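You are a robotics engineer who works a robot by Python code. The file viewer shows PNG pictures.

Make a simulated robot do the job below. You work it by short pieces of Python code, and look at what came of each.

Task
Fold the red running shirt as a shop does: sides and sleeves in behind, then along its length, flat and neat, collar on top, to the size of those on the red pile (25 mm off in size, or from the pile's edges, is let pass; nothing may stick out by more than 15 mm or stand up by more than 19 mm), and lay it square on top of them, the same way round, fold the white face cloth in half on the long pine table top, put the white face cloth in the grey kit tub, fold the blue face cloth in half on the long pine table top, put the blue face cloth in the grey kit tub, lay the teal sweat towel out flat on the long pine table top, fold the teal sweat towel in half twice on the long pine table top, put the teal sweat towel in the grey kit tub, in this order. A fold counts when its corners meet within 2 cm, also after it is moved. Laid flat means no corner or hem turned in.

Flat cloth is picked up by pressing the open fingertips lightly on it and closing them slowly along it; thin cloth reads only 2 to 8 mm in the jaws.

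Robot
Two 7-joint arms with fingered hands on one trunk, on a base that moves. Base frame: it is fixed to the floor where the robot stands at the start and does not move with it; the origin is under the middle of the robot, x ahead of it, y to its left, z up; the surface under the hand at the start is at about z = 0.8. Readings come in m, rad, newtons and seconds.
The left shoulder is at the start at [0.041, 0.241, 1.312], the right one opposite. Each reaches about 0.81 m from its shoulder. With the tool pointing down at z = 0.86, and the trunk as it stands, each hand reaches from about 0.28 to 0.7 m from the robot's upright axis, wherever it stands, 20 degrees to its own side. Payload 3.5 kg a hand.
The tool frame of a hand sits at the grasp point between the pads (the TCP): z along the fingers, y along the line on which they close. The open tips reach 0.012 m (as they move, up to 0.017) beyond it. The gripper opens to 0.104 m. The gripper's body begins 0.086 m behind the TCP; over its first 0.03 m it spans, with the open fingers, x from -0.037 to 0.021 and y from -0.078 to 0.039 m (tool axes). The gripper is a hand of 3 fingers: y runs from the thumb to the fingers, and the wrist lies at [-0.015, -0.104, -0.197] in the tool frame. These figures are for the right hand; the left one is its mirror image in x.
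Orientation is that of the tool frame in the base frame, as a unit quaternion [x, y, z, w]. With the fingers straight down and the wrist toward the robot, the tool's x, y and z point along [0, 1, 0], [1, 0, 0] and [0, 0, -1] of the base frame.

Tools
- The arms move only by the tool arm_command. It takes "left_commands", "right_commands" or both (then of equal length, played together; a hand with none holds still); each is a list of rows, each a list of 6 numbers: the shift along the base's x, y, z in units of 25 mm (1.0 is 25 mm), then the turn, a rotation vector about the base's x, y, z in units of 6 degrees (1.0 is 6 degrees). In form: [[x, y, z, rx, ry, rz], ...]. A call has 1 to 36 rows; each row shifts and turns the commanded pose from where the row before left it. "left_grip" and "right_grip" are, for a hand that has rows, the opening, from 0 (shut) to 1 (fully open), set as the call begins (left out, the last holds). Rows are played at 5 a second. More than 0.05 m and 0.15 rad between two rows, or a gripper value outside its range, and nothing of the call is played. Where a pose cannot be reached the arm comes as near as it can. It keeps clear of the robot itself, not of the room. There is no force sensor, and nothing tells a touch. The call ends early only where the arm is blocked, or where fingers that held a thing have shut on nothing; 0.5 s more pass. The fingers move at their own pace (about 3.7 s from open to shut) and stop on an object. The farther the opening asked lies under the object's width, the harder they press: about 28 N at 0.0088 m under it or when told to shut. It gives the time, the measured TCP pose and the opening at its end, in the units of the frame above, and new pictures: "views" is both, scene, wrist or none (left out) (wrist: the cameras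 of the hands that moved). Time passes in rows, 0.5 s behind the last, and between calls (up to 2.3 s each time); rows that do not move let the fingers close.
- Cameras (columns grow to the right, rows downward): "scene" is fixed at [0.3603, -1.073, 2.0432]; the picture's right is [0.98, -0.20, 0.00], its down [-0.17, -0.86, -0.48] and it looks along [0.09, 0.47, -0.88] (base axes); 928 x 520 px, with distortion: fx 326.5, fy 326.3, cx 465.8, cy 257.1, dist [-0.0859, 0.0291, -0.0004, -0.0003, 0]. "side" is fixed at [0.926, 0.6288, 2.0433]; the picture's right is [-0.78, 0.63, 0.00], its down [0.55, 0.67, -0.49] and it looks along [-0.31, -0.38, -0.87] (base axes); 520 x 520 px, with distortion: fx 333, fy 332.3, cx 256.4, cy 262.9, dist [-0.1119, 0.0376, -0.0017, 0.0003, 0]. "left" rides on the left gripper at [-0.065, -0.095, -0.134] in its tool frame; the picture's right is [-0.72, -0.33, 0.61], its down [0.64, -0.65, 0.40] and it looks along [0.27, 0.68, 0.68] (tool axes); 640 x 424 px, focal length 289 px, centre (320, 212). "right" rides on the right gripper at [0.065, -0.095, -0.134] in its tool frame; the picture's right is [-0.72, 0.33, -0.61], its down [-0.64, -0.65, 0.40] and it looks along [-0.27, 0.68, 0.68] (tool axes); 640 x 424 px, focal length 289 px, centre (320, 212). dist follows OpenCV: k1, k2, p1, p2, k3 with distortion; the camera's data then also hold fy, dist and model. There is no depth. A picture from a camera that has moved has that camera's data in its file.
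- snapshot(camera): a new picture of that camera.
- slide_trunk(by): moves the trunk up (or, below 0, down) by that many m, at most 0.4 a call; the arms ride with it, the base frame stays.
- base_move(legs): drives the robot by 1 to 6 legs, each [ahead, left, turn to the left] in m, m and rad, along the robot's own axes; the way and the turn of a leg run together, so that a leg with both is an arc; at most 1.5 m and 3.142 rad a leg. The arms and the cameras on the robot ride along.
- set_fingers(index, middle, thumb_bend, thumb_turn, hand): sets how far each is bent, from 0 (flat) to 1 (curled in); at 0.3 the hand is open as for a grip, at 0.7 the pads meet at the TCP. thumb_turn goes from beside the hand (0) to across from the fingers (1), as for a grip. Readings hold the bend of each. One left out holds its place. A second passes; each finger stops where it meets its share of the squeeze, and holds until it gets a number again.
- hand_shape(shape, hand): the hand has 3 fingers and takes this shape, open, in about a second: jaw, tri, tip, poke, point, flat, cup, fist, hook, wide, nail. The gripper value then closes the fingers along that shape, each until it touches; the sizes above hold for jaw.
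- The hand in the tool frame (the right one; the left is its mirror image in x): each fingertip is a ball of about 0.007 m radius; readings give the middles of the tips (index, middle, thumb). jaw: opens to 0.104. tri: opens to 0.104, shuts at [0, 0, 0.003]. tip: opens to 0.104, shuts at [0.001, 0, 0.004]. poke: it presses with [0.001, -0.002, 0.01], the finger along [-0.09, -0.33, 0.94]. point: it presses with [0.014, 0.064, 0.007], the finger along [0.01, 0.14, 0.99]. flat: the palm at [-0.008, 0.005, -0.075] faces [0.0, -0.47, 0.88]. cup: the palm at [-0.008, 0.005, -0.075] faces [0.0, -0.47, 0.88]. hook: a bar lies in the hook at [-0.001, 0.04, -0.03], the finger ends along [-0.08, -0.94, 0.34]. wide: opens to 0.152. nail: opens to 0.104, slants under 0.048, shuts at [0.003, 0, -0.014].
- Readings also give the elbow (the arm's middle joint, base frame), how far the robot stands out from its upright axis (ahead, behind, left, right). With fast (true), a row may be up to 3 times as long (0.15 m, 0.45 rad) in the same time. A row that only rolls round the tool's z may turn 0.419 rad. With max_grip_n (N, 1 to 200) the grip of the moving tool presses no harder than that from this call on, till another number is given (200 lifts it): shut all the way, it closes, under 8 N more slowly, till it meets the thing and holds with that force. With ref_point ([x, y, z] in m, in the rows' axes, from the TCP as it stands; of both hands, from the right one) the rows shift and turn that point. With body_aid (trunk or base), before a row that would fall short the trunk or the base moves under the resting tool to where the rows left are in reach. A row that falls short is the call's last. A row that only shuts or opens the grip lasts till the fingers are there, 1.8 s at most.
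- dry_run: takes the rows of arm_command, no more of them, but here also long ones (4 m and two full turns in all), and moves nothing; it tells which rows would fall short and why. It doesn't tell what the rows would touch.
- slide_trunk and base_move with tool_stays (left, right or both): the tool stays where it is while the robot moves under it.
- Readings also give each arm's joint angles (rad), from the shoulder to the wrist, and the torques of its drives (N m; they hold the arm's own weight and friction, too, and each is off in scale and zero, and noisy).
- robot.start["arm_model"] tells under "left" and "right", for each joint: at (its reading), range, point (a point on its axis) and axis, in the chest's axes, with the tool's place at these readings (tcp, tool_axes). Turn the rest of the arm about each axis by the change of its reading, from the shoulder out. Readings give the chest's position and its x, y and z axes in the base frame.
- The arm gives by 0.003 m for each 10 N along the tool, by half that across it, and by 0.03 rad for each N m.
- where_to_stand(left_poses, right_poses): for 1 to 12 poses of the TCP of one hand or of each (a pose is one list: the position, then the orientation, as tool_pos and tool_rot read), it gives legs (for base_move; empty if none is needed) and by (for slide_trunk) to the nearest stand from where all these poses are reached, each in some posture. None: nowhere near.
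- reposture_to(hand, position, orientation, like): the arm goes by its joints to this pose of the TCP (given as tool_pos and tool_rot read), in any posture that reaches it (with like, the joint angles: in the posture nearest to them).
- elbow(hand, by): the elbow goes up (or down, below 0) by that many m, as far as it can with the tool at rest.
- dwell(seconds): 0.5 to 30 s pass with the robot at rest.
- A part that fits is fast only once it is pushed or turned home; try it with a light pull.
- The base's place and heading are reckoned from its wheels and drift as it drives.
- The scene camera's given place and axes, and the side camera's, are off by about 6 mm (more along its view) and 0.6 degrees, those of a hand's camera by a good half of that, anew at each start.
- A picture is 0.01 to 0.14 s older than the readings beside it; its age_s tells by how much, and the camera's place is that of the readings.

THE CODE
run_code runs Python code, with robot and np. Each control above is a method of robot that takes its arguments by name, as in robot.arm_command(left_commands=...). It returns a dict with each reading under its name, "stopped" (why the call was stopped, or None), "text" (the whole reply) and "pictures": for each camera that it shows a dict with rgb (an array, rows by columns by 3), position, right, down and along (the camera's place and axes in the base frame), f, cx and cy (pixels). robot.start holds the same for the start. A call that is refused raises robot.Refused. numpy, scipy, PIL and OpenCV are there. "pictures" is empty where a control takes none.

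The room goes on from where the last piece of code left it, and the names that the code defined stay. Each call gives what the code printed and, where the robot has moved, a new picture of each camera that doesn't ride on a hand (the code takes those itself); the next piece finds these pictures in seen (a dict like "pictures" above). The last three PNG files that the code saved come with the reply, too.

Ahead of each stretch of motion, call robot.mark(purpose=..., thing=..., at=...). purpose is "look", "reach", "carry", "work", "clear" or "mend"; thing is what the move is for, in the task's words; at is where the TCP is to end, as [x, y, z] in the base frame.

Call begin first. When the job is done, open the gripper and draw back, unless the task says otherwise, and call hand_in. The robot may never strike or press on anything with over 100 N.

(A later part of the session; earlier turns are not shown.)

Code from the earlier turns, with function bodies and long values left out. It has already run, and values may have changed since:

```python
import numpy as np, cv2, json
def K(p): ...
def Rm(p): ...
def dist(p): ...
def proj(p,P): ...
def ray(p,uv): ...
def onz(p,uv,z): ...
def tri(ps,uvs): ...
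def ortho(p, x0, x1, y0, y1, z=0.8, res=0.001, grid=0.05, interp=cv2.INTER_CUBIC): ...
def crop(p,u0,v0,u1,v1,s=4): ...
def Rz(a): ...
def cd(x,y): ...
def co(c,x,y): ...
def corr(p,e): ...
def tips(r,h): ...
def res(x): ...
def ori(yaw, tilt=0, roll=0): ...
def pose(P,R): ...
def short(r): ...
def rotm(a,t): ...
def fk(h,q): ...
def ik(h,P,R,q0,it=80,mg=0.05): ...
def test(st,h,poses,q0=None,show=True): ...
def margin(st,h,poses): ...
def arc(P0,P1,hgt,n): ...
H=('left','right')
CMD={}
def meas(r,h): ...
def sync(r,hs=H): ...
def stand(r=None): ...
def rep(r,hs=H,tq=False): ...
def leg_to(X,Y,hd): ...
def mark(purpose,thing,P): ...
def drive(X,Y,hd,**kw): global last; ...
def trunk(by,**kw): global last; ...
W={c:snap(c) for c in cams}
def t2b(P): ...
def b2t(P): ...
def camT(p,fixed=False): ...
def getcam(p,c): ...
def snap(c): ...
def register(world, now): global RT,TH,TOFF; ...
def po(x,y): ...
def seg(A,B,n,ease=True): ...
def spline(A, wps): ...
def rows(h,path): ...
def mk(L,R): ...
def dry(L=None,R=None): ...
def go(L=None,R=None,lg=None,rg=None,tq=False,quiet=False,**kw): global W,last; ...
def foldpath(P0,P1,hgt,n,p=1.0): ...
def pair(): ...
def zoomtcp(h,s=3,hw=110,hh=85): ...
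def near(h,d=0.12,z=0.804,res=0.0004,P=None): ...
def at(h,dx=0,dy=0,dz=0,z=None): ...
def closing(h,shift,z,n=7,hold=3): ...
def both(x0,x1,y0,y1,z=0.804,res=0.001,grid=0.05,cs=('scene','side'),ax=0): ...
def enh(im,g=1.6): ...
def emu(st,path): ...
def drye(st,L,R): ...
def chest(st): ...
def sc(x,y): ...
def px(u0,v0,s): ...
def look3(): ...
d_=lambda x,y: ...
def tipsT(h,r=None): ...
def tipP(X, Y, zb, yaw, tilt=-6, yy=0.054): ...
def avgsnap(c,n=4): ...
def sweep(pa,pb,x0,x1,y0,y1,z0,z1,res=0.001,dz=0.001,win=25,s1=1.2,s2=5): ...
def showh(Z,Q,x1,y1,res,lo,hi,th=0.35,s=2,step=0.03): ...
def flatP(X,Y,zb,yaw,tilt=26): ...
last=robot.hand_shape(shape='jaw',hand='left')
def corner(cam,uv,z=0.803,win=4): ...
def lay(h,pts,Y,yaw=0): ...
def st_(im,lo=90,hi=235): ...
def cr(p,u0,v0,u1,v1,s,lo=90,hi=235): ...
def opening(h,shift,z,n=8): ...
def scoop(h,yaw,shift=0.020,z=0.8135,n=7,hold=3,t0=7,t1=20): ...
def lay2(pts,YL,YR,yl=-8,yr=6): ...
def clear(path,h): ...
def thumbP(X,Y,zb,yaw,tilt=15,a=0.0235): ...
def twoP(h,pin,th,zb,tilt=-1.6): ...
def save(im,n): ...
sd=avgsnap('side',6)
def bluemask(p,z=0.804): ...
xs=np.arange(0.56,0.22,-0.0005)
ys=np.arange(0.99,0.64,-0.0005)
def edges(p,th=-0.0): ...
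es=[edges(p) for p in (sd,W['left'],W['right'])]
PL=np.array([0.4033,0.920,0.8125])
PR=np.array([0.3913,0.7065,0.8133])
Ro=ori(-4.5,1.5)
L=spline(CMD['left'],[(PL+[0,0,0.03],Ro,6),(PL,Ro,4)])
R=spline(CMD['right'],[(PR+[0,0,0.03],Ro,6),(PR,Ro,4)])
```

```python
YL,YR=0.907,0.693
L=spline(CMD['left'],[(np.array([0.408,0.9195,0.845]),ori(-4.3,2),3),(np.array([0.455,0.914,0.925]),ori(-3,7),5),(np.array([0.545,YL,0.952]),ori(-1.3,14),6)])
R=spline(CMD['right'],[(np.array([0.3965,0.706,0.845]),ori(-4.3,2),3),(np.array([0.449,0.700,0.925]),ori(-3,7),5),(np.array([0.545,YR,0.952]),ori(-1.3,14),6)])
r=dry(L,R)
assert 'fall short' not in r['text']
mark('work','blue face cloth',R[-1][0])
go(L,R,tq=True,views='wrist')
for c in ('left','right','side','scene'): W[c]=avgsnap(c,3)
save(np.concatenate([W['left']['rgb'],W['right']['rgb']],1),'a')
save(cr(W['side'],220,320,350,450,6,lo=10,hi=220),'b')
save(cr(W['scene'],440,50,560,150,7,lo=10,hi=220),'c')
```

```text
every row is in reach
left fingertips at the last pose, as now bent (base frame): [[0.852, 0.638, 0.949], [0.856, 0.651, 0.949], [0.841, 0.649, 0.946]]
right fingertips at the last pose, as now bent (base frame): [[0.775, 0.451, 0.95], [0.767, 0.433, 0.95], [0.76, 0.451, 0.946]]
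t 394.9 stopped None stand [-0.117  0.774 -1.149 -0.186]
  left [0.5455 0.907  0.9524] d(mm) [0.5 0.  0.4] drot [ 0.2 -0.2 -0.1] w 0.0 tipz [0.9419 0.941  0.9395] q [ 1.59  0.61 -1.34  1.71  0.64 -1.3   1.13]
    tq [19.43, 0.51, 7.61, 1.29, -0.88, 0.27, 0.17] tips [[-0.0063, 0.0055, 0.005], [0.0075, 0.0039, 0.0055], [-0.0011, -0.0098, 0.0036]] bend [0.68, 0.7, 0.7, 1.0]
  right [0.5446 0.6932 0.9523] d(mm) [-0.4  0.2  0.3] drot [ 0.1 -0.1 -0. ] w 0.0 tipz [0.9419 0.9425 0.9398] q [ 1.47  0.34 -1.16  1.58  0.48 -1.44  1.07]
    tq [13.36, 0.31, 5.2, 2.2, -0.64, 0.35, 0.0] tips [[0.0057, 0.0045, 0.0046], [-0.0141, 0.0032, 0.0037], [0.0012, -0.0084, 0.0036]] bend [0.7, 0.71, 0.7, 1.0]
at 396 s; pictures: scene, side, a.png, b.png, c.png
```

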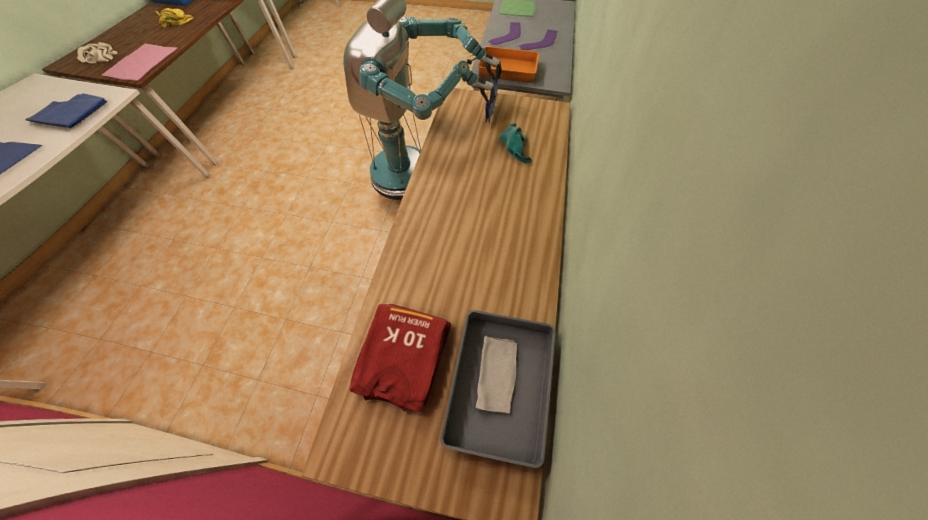

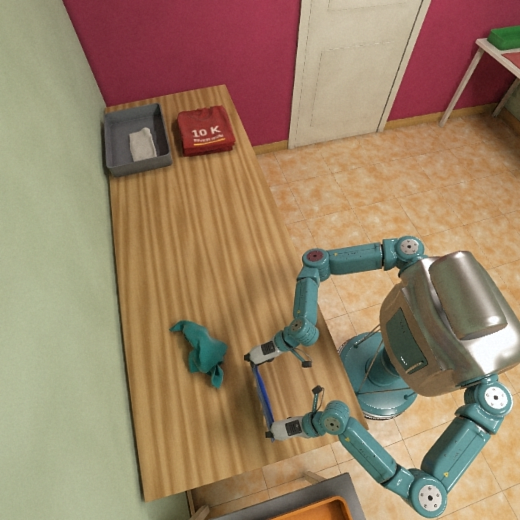

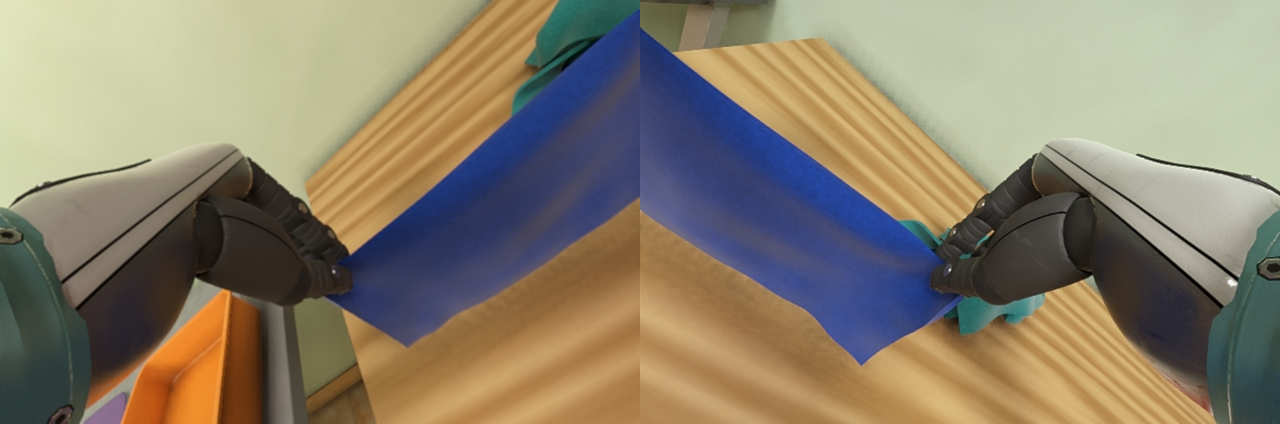

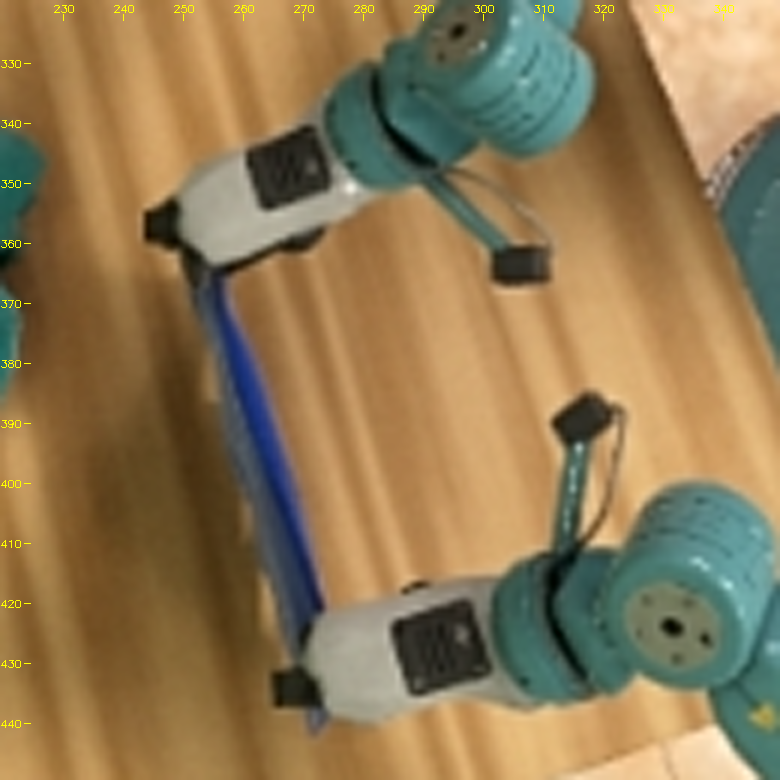

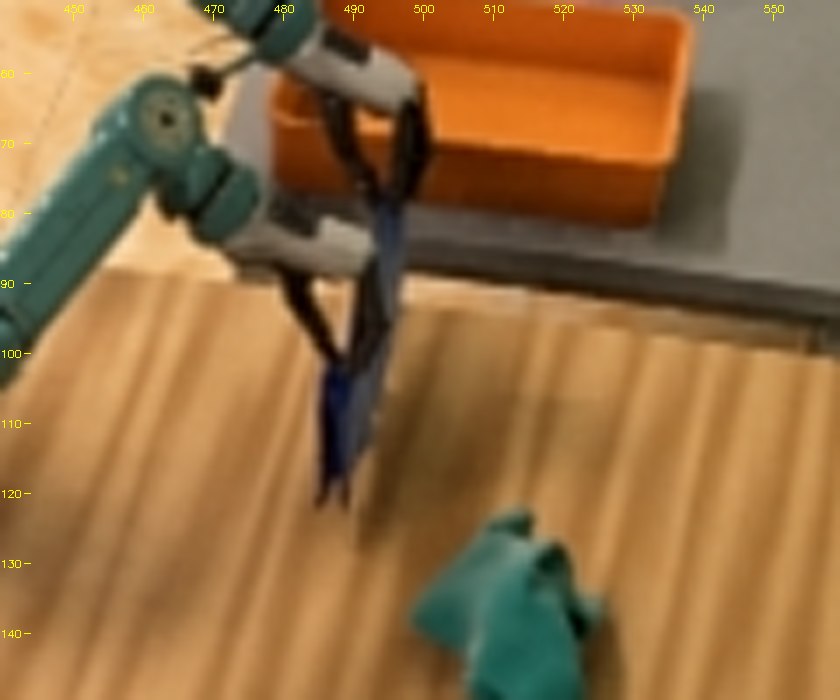

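```python
pts=[(0.522,0.922,16,3),(0.462,0.868,26,5),(0.405,0.824,36,6)]
L,R=lay2(pts,YL,YR,-1.3,-1.3)
r=dry(L,R)
assert 'fall short' not in r['text']
mark('work','blue face cloth',R[-1][0])
go(L,R,tq=True,views='wrist')
for c in ('left','right','side','scene'): W[c]=avgsnap(c,3)
save(np.concatenate([W['left']['rgb'],W['right']['rgb']],1),'a')
save(ortho(W['side'],0.34,0.60,0.62,0.98,0.806,0.0004,grid=0.02),'b')
save(np.concatenate([ortho(W[c],0.38,0.58,0.64,0.96,0.806,0.0004,grid=0.02) for c in ('left','right')],1),'c')
```

```text
every row is in reach
left fingertips at the last pose, as now bent (base frame): [[0.723, 0.69, 0.823], [0.728, 0.703, 0.823], [0.714, 0.7, 0.815]]
right fingertips at the last pose, as now bent (base frame): [[0.647, 0.503, 0.823], [0.637, 0.485, 0.823], [0.634, 0.503, 0.816]]
t 399.7 stopped None stand [-0.117  0.774 -1.149 -0.186]
  left [0.4047 0.9075 0.8245] d(mm) [-0.3  0.5  0.5] drot [-0.1  0.2  0. ] w 0.0 tipz [0.8167 0.8168 0.8097] q [ 1.11  0.77 -1.64  2.21 -0.41 -1.48  1.67]
    tq [13.01, 1.22, 5.59, 3.05, -0.96, -0.16, 0.1] tips [[-0.0063, 0.0055, 0.005], [0.0073, 0.005, 0.0044], [-0.0013, -0.0088, 0.0033]] bend [0.67, 0.7, 0.7, 1.0]
  right [0.4039 0.693  0.8247] d(mm) [-1.1  0.   0.7] drot [ 0.1 -0.1  0. ] w 0.0 tipz [0.8166 0.8166 0.8098] q [ 1.03  0.52 -1.55  2.09 -0.43 -1.56  1.55]
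    tq [8.36, 0.71, 4.2, 3.65, -0.8, -0.16, 0.05] tips [[0.0057, 0.0045, 0.0046], [-0.0141, 0.0032, 0.0037], [0.0012, -0.0084, 0.0036]] bend [0.69, 0.71, 0.7, 1.0]
at 400 s; pictures: scene, side, a.png, b.png, c.png
```

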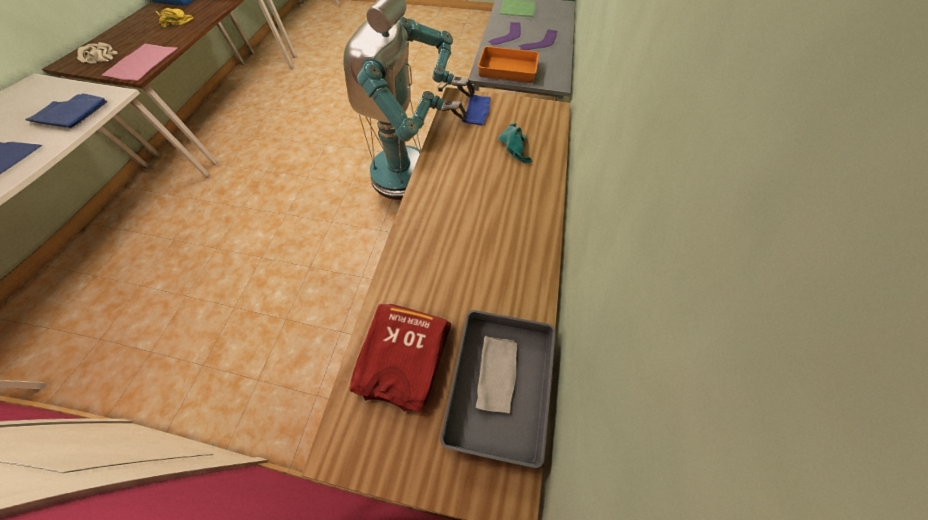

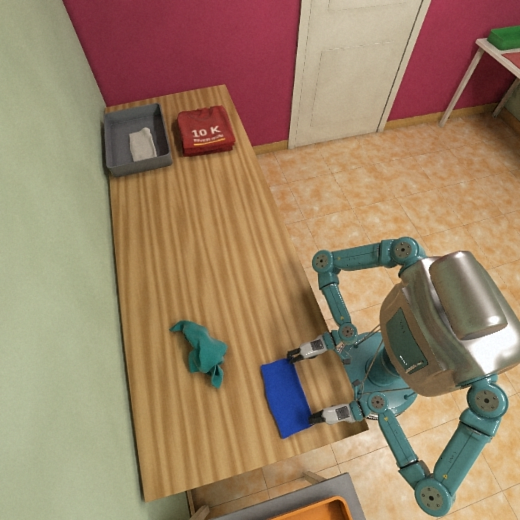

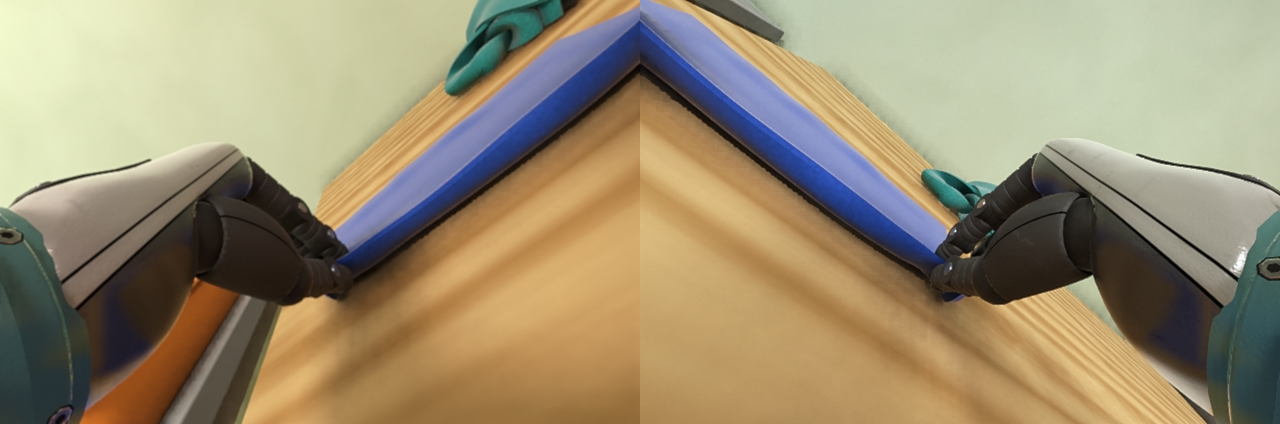

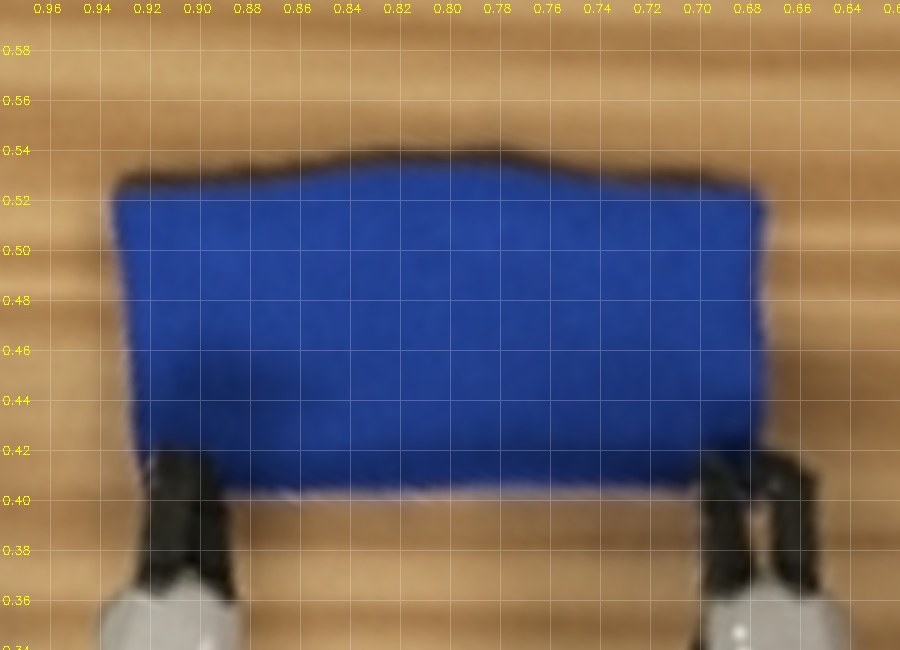

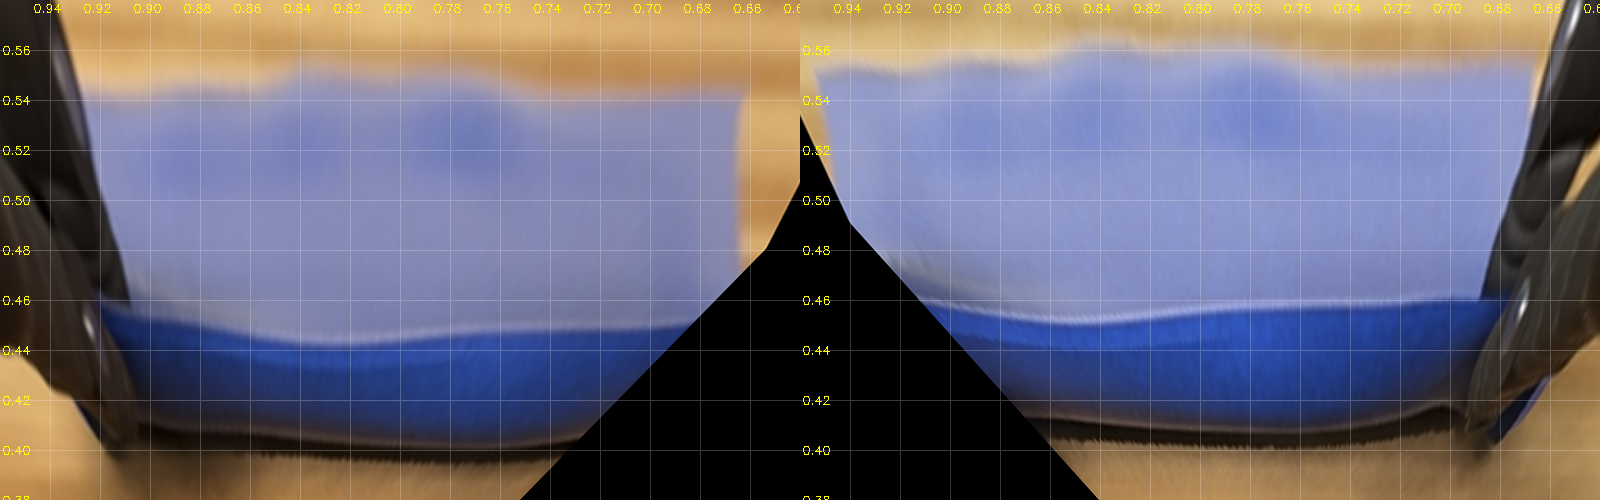

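```python
pts=[(0.402,0.828,35,3),(0.383,0.836,32,4),(0.395,0.880,10,7)]
L=spline(CMD['left'],[(np.array([0.402,YL,0.828]),ori(-1.3,35),3),(np.array([0.383,YL,0.836]),ori(-1.3,32),4),(np.array([0.400,0.897,0.880]),ori(-5,10),7)])
R=spline(CMD['right'],[(np.array([0.402,YR,0.828]),ori(-1.3,35),3),(np.array([0.383,YR,0.836]),ori(-1.3,32),4),(np.array([0.400,0.703,0.880]),ori(4,10),7)])
r=dry(L,R)
assert 'fall short' not in r['text']
mark('clear','blue face cloth',R[-1][0])
go(L,R,lg=0.42,rg=0.42,views='wrist')
for c in ('left','right','side','scene'): W[c]=avgsnap(c,4)
save(np.concatenate([W['left']['rgb'],W['right']['rgb']],1),'a')
save(ortho(W['side'],0.34,0.60,0.62,0.98,0.806,0.0004,grid=0.02),'b')
save(np.concatenate([ortho(W[c],0.38,0.58,0.64,0.96,0.807,0.0004,grid=0.02) for c in ('left','right')],1),'c')
```

```text
every row is in reach
left fingertips at the last pose, as now bent (base frame): [[0.713, 0.683, 0.876], [0.719, 0.695, 0.876], [0.703, 0.693, 0.875]]
right fingertips at the last pose, as now bent (base frame): [[0.645, 0.515, 0.876], [0.637, 0.497, 0.877], [0.63, 0.515, 0.875]]
t 402.9 stopped None stand [-0.117  0.774 -1.149 -0.186]
  left [0.3997 0.8974 0.8805] d(mm) [-0.3  0.4  0.5] drot [-0.3 -0.2  0.2] w 0.0439 tipz [0.8743 0.8748 0.8661] q [ 1.37  0.76 -1.38  2.25  0.48 -1.5   1.37]
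  right [0.3994 0.7027 0.8807] d(mm) [-0.6 -0.3  0.7] drot [-0.2 -0.2 -0.1] w 0.0447 tipz [0.8747 0.8746 0.8654] q [ 1.22  0.48 -1.23  2.13  0.37 -1.66  1.24]
at 403 s; pictures: scene, side, a.png, b.png, c.png
```

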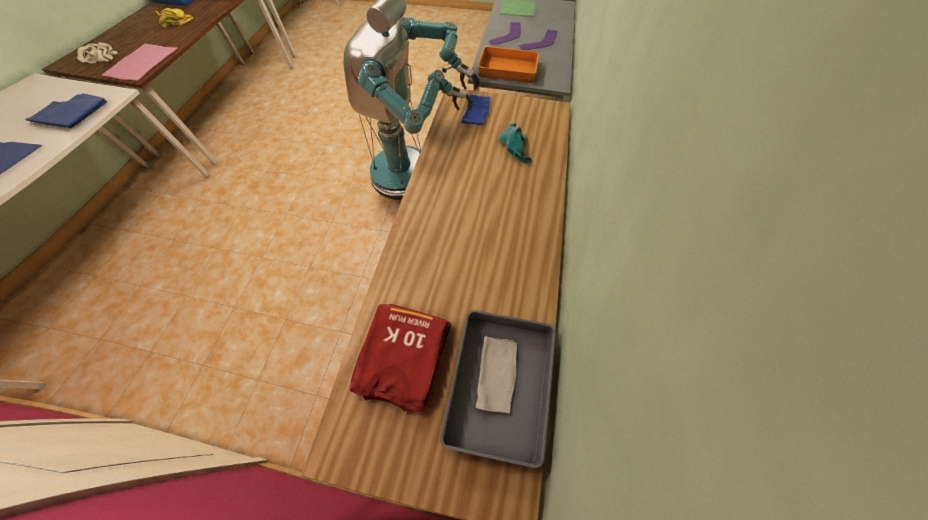

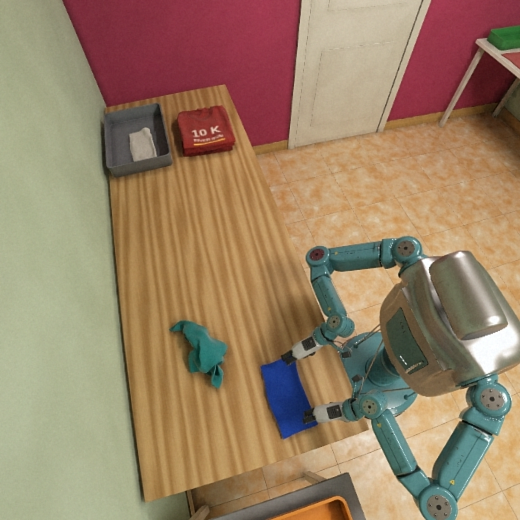

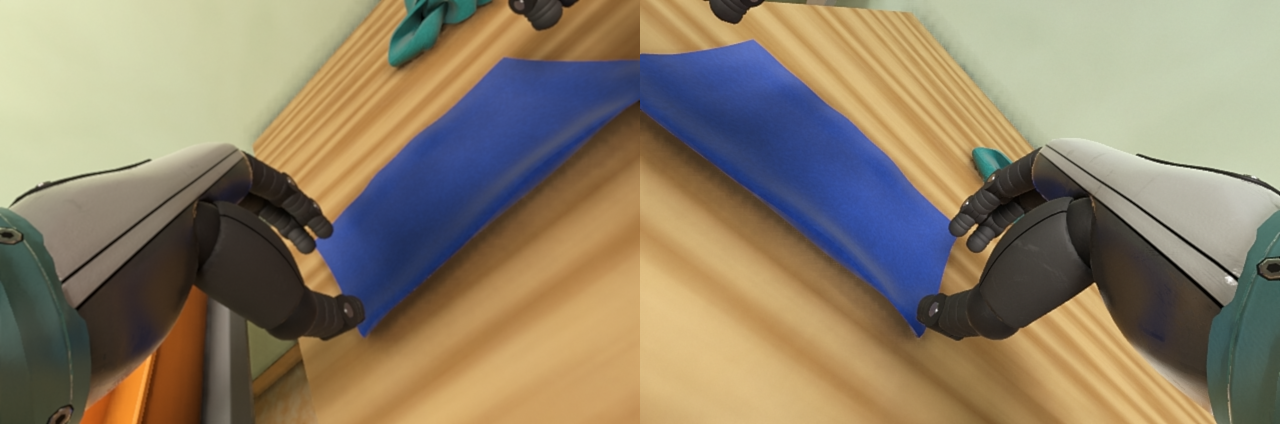

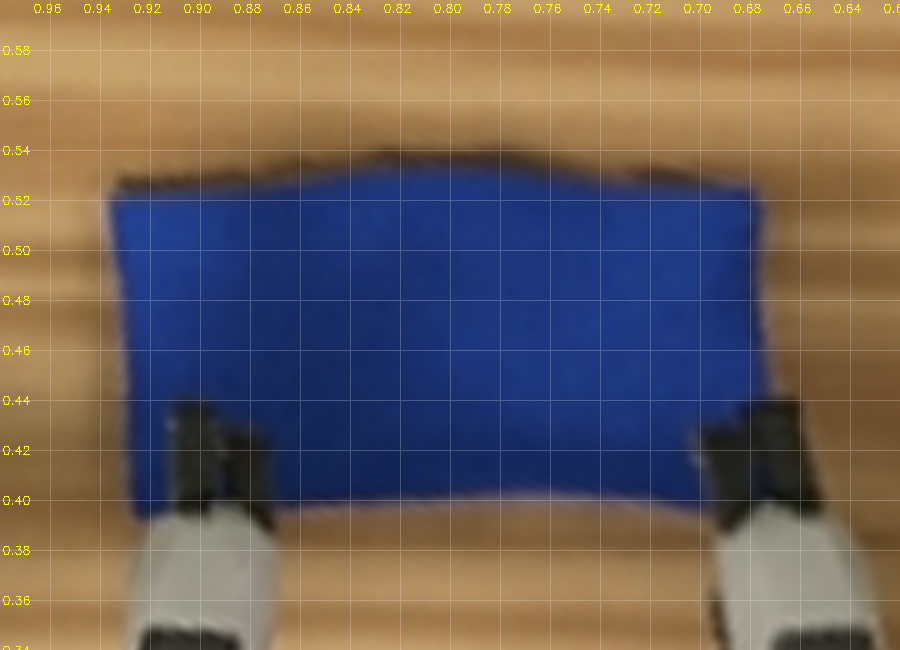

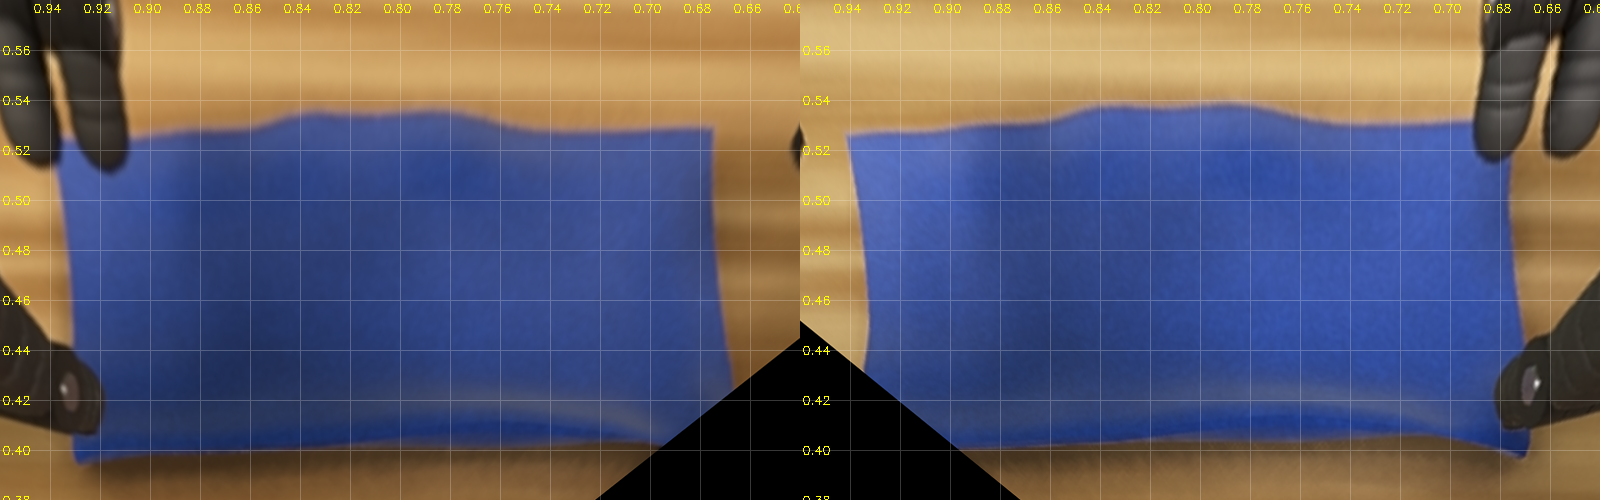

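```python
YL,YR=0.895,0.701
PL=np.array([0.413,YL,0.8135]);PR=np.array([0.412,YR,0.8138])
L=spline(CMD['left'],[(PL+[-0.001,0,0.02],ori(-6,7),4),(PL,ori(-6,7),3)])
R=spline(CMD['right'],[(PR+[-0.001,0,0.02],ori(6,7),4),(PR,ori(6,7),3)])
mark('reach','blue face cloth',PR)
go(L,R,lg=0.42,rg=0.42,tq=True,views='wrist')
for h in H: print(tips(last,h))
save(np.concatenate([W['left']['rgb'],W['right']['rgb']],1),'a')
```

```text
t 404.5 stopped None stand [-0.117  0.774 -1.149 -0.186]
  left [0.4125 0.8957 0.8153] d(mm) [-0.5  0.7  1.8] drot [-0.   0.1  0.2] w 0.0439 tipz [0.8074 0.808  0.8026] q [ 1.28  0.73 -1.45  2.09  0.41 -1.35  1.35]
    tq [13.11, 0.48, 5.55, 1.65, -0.63, 0.2, 0.16] tips [[-0.0061, 0.0287, 0.0044], [0.0105, 0.0293, 0.0039], [0.0001, -0.0298, 0.0021]] bend [0.53, 0.53, 0.53, 1.0]
  right [0.4109 0.701  0.8161] d(mm) [-1.1  0.   2.3] drot [-0.1 -0.1  0.2] w 0.0447 tipz [0.8085 0.8084 0.8023] q [ 1.14  0.5  -1.29  1.99  0.33 -1.46  1.21]
    tq [8.9, 0.11, 3.51, 1.97, -0.31, 0.29, 0.03] tips [[0.0063, 0.0283, 0.0041], [-0.01, 0.0292, 0.0044], [-0.0004, -0.0298, 0.0031]] bend [0.53, 0.53, 0.53, 1.0]
[[0.4407913  0.88671512 0.8144031 ]
 [0.44301244 0.90317493 0.81496107]
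 [0.38337495 0.89881558 0.80961554]]
[[0.43861792 0.71037451 0.81553455]
 [0.44131063 0.69427132 0.81537127]
 [0.38191132 0.69743913 0.80932675]]
at 405 s; pictures: scene, side, a.png
```

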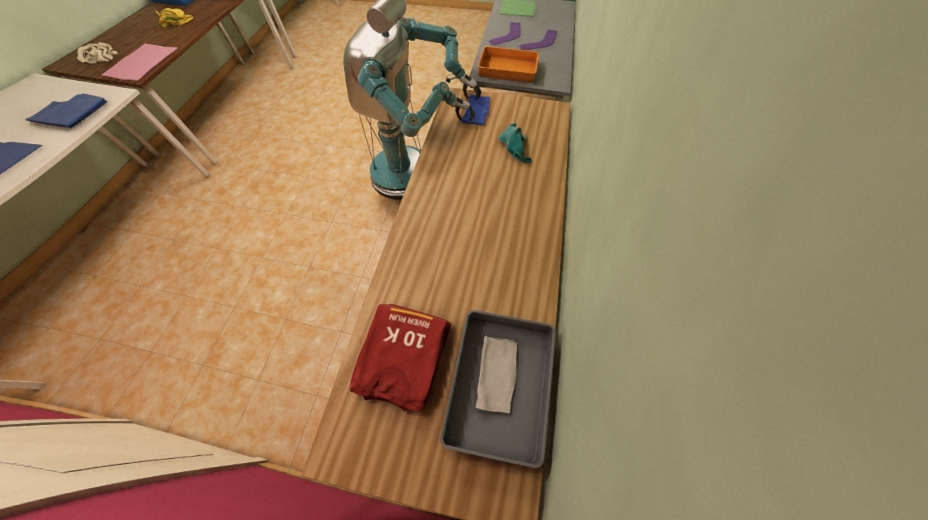

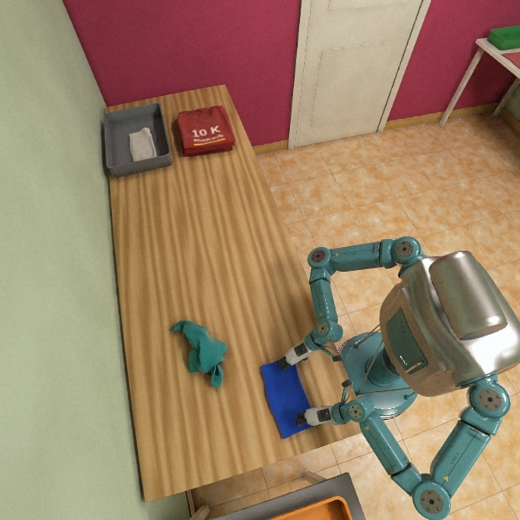

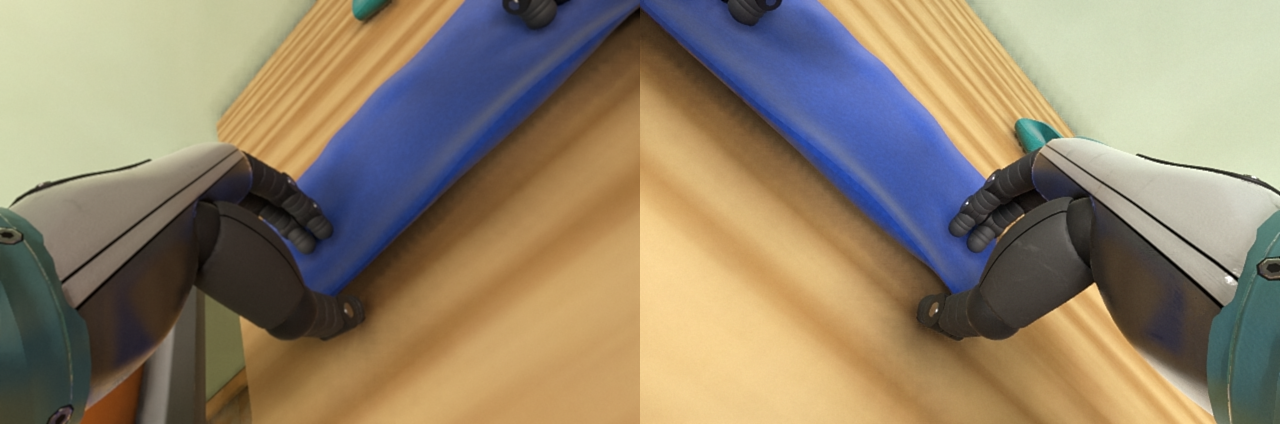

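```python
L=scoop('left',-6,z=0.8133);R=scoop('right',6,z=0.8136)
mark('reach','blue face cloth',R[-1][0])
go(L,R,lg=0,rg=0,tq=True,views='wrist')
for c in ('left','right','side'): W[c]=avgsnap(c,3)
save(np.concatenate([W['left']['rgb'],W['right']['rgb']],1),'a')
save(ortho(W['side'],0.34,0.60,0.62,0.98,0.806,0.0004,grid=0.02),'b')
save(np.concatenate([cr(W['left'],290,200,430,330,5,lo=0,hi=200),cr(W['right'],210,200,350,330,5,lo=0,hi=200)],1),'c')
```

```text
t 407.0 stopped None stand [-0.117  0.774 -1.149 -0.186]
  left [0.4326 0.8931 0.8177] d(mm) [-0.3  0.2  4.4] drot [-0.  -0.2 -0.2] w 0.0 tipz [0.8084 0.8073 0.8022] q [ 1.21  0.74 -1.5   2.1   0.07 -1.29  1.46]
    tq [9.27, 0.93, 2.61, 1.39, 0.37, -0.1, 0.08] tips [[-0.0061, 0.0038, 0.0038], [0.0092, 0.0017, 0.0042], [-0.0011, -0.0143, 0.0038]] bend [0.7, 0.71, 0.67, 1.0]
  right [0.4298 0.704  0.8173] d(mm) [-2.1  0.9  3.7] drot [0.2 0.1 0.2] w 0.0 tipz [0.8074 0.8074 0.8028] q [ 1.09  0.52 -1.35  2.    0.03 -1.36  1.31]
    tq [8.05, 0.99, 3.0, 1.53, -0.19, -0.12, -0.03] tips [[0.0059, 0.0061, 0.0053], [-0.0113, 0.0048, 0.0048], [-0.0002, -0.0107, 0.0041]] bend [0.68, 0.7, 0.7, 1.0]
at 407 s; pictures: scene, side, a.png, b.png, c.png
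```

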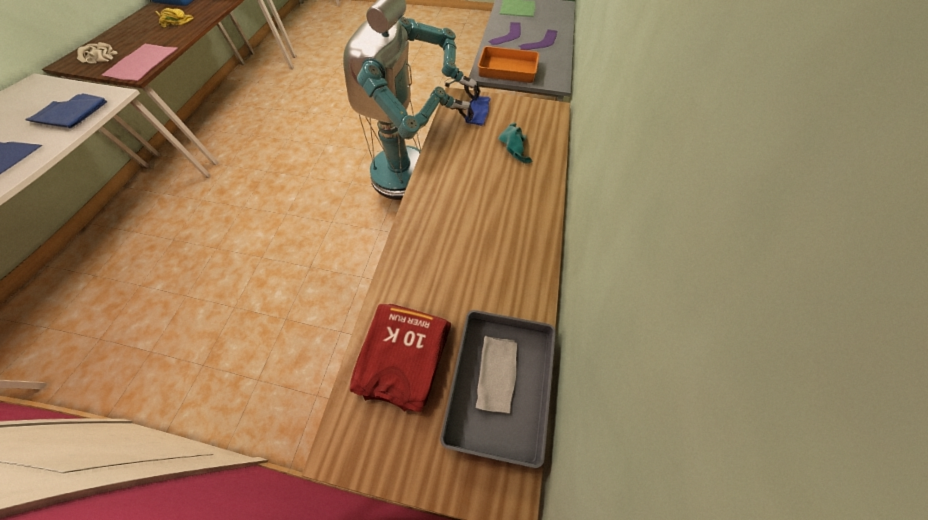

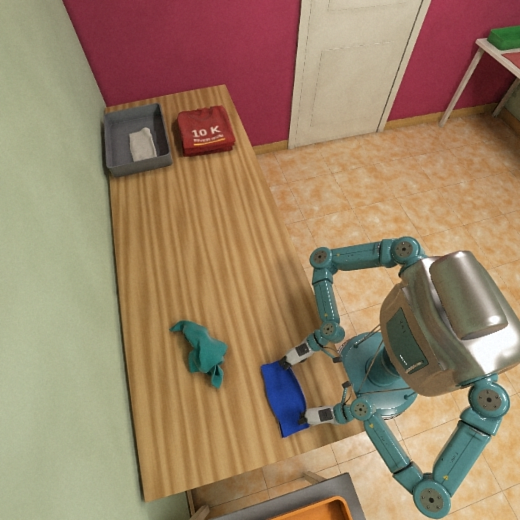

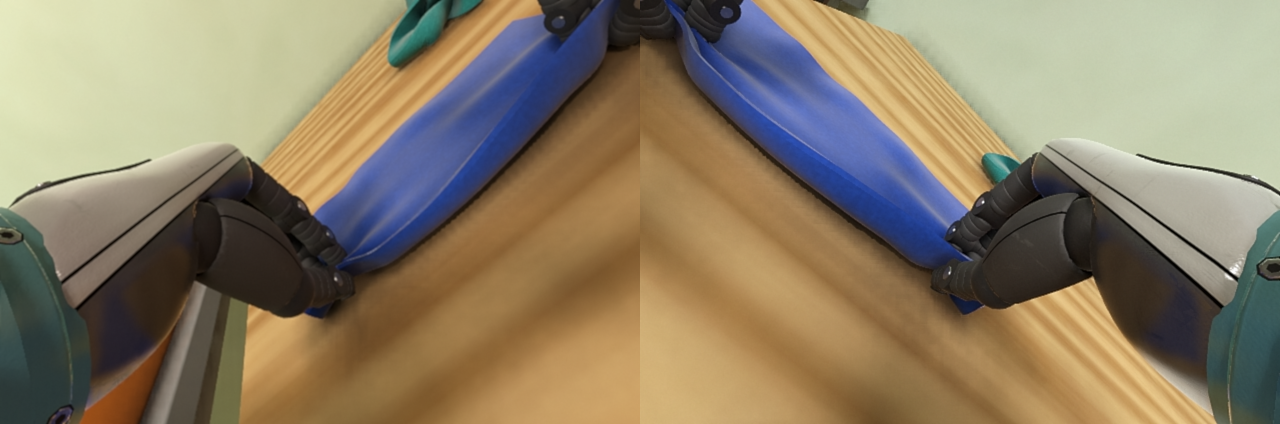

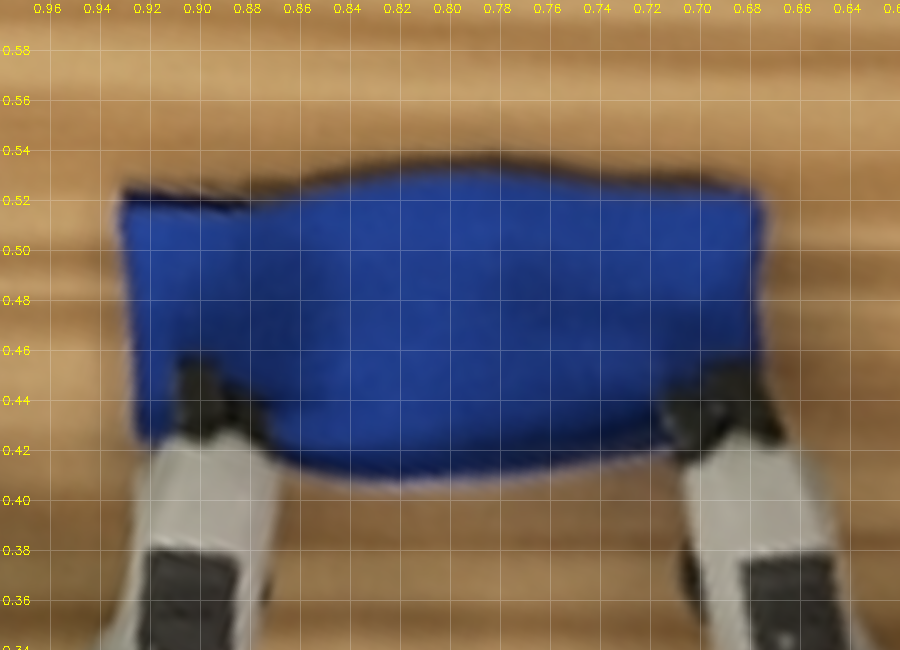

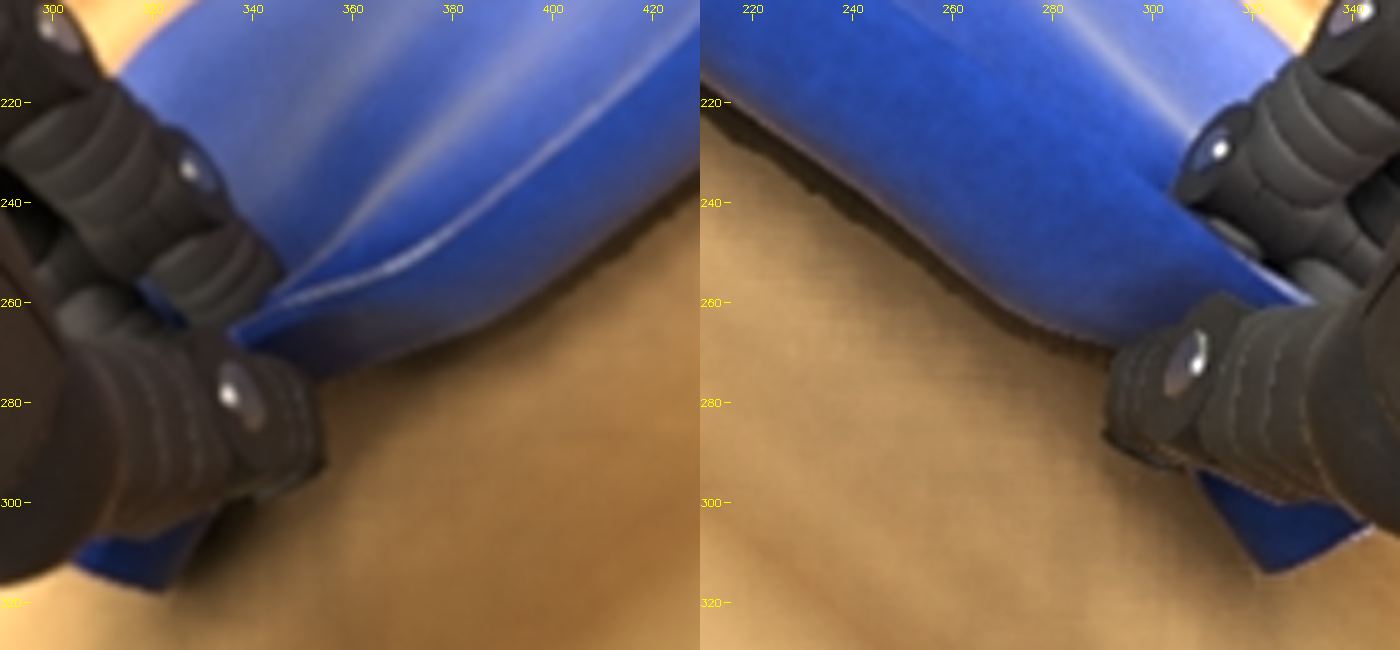

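```python
s=stand();Rs=Rz(np.radians(s[2]));o=np.array([s[0],s[1],0])
sep=np.linalg.norm(CMD['left'][0]-CMD['right'][0]);print(sep)
EL=o+Rs@np.array([0.71,sep/2+0.003,1.02]);ER=o+Rs@np.array([0.71,-sep/2+0.003,1.02])
cl,cr_=CMD['left'][0],CMD['right'][0]
L=spline(CMD['left'],[(cl+[0.008,0,0.035],ori(-6,20),3),(np.array([0.505,0.878,0.93]),ori(-6,24),6),(EL,ori(-6+s[2],32),7)])
R=spline(CMD['right'],[(cr_+[0.008,0,0.035],ori(6,20),3),(np.array([0.503,0.878-sep,0.93]),ori(6,24),6),(ER,ori(6+s[2],32),7)])
r=dry(L,R)
assert 'fall short' not in r['text']
mark('carry','blue face cloth',R[-1][0])
go(L,R,tq=True,views='wrist')
for c in ('left','right','side','scene'): W[c]=avgsnap(c,3)
save(np.concatenate([W['left']['rgb'],W['right']['rgb']],1),'a')
save(cr(W['side'],190,300,320,440,6,lo=10,hi=220),'b')
save(cr(W['scene'],450,50,570,150,7,lo=10,hi=220),'c')
```

```text
0.189821732605882
every row is in reach
left fingertips at the last pose, as now bent (base frame): [[0.878, 0.575, 1.018], [0.885, 0.59, 1.018], [0.868, 0.586, 1.01]]
right fingertips at the last pose, as now bent (base frame): [[0.811, 0.412, 1.019], [0.805, 0.396, 1.019], [0.796, 0.409, 1.012]]
t 411.0 stopped None stand [-0.117  0.774 -1.149 -0.186]
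  left [0.5941 0.8584 1.0203] d(mm) [-0.9  0.8  0.3] drot [ 0.1 -0.1  0.1] w 0.0 tipz [1.012  1.01   1.0038] q [ 1.61  0.51 -1.31  1.64  0.38 -1.13  1.16]
    tq [19.86, 0.53, 7.71, 1.28, -0.99, 0.29, 0.21] tips [[-0.006, 0.0042, 0.0042], [0.0109, 0.0014, 0.0048], [-0.0013, -0.012, 0.0037]] bend [0.7, 0.71, 0.67, 1.0]
  right [0.59   0.6677 1.0206] d(mm) [-1.2 -0.1  0.6] drot [ 0.4 -0.   0.3] w 0.0 tipz [1.0128 1.0114 1.0046] q [ 1.47  0.46 -1.12  1.63  0.32 -1.16  1.01]
    tq [13.16, 0.92, 5.35, 1.88, -0.62, 0.52, 0.0] tips [[0.0073, 0.0066, 0.0051], [-0.0115, 0.0042, 0.0051], [-0.0004, -0.0095, 0.0047]] bend [0.68, 0.7, 0.7, 1.0]
at 412 s; pictures: scene, side, a.png, b.png, c.png
```

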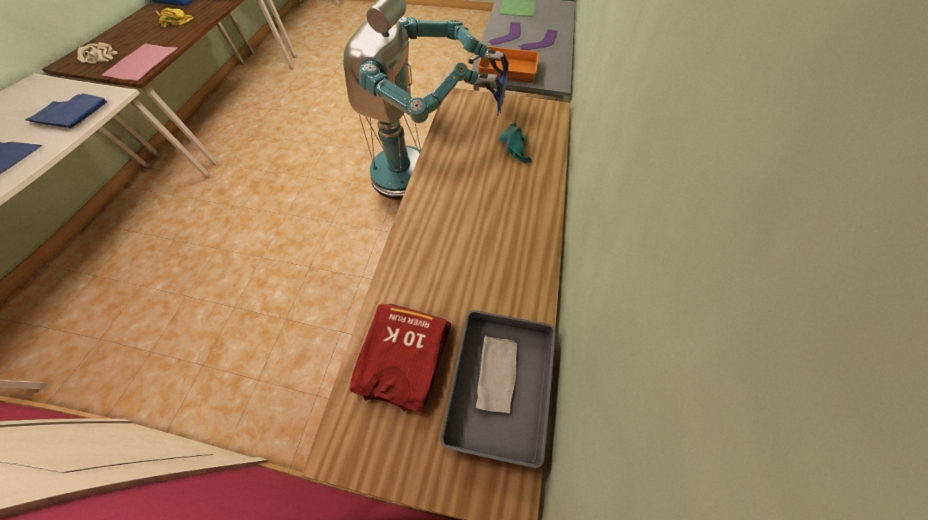

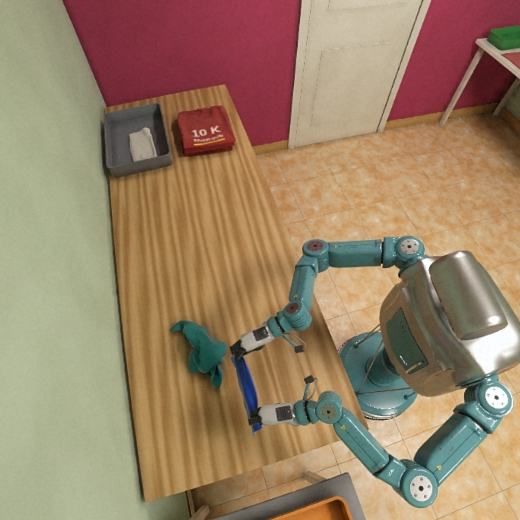

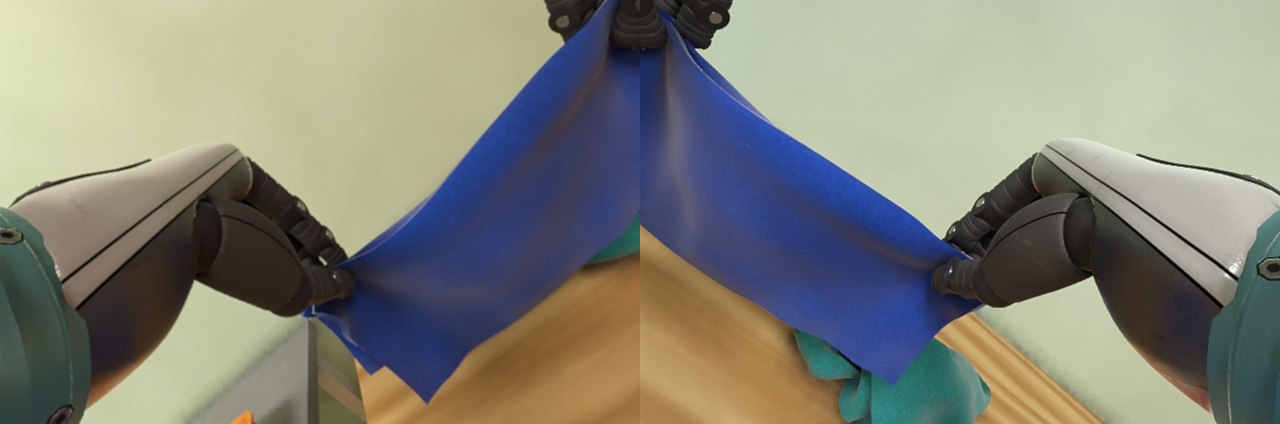

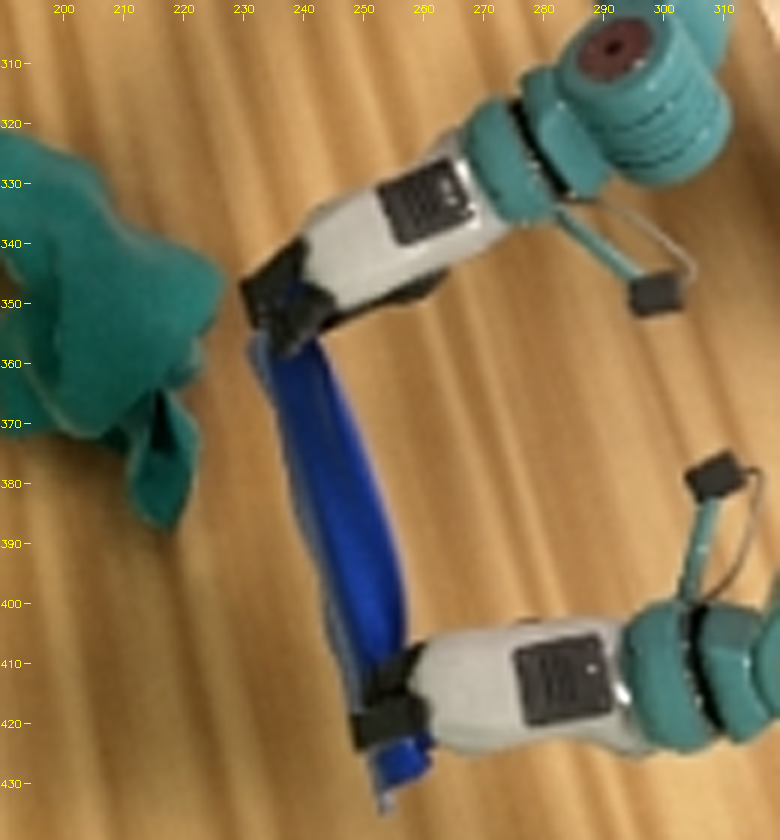

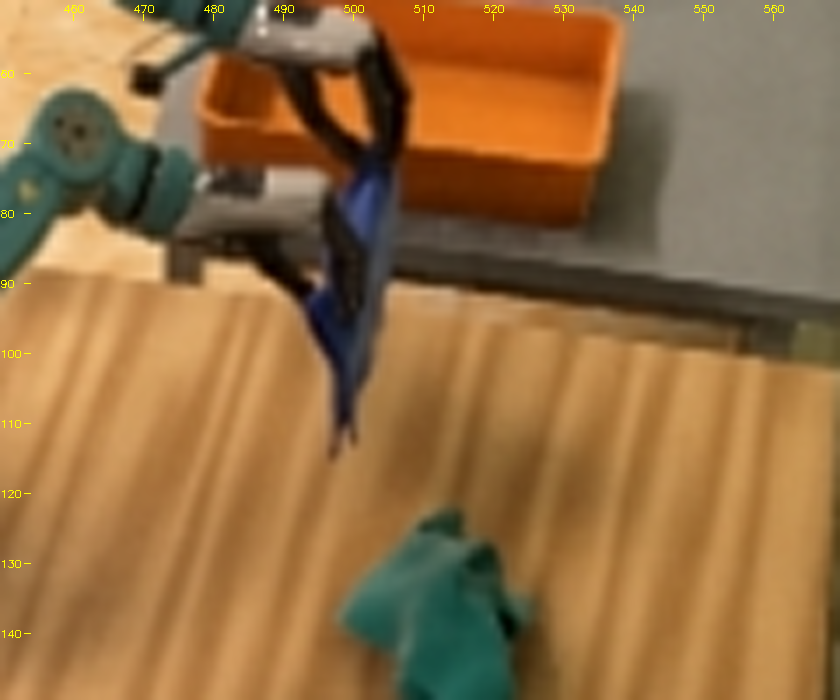

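```python
a=W['left']
save(cr(a,280,250,500,420,6,lo=0,hi=200),'a')
for nm,uv in (('nearL',(428,404)),('farL',(371,374))):
    d=ray(a,uv)[0]
    print(nm,[np.round(a['position']+d*(X-a['position'][0])/d[0],3).tolist() for X in (0.59,0.60,0.61,0.62)])
b=W['right']
d=ray(b,(253,385))[0];print('nearR',[np.round(b['position']+d*(X-b['position'][0])/d[0],3).tolist() for X in (0.59,0.60,0.61,0.62)])
print(tri([a,W['side']],[(371,374),(253.5,434)]))
print(tri([b,W['scene']],[(253,385),(497,115)]))
sd=avgsnap('side',8)
save(cr(sd,235,395,275,445,18,lo=10,hi=220),'b')
```

```text
nearL [[0.59, 0.881, 0.898], [0.6, 0.885, 0.886], [0.61, 0.889, 0.874], [0.62, 0.894, 0.862]]
farL [[0.59, 0.892, 0.946], [0.6, 0.897, 0.937], [0.61, 0.902, 0.928], [0.62, 0.907, 0.919]]
nearR [[0.59, 0.637, 0.928], [0.6, 0.631, 0.918], [0.61, 0.626, 0.908], [0.62, 0.621, 0.898]]
(array([0.61094326, 0.89971555, 0.92819584]), [0.0021, 0.0021])
(array([0.60229532, 0.63064783, 0.91614262]), [0.0005, 0.0005])
at 412 s; pictures: a.png, b.png
```

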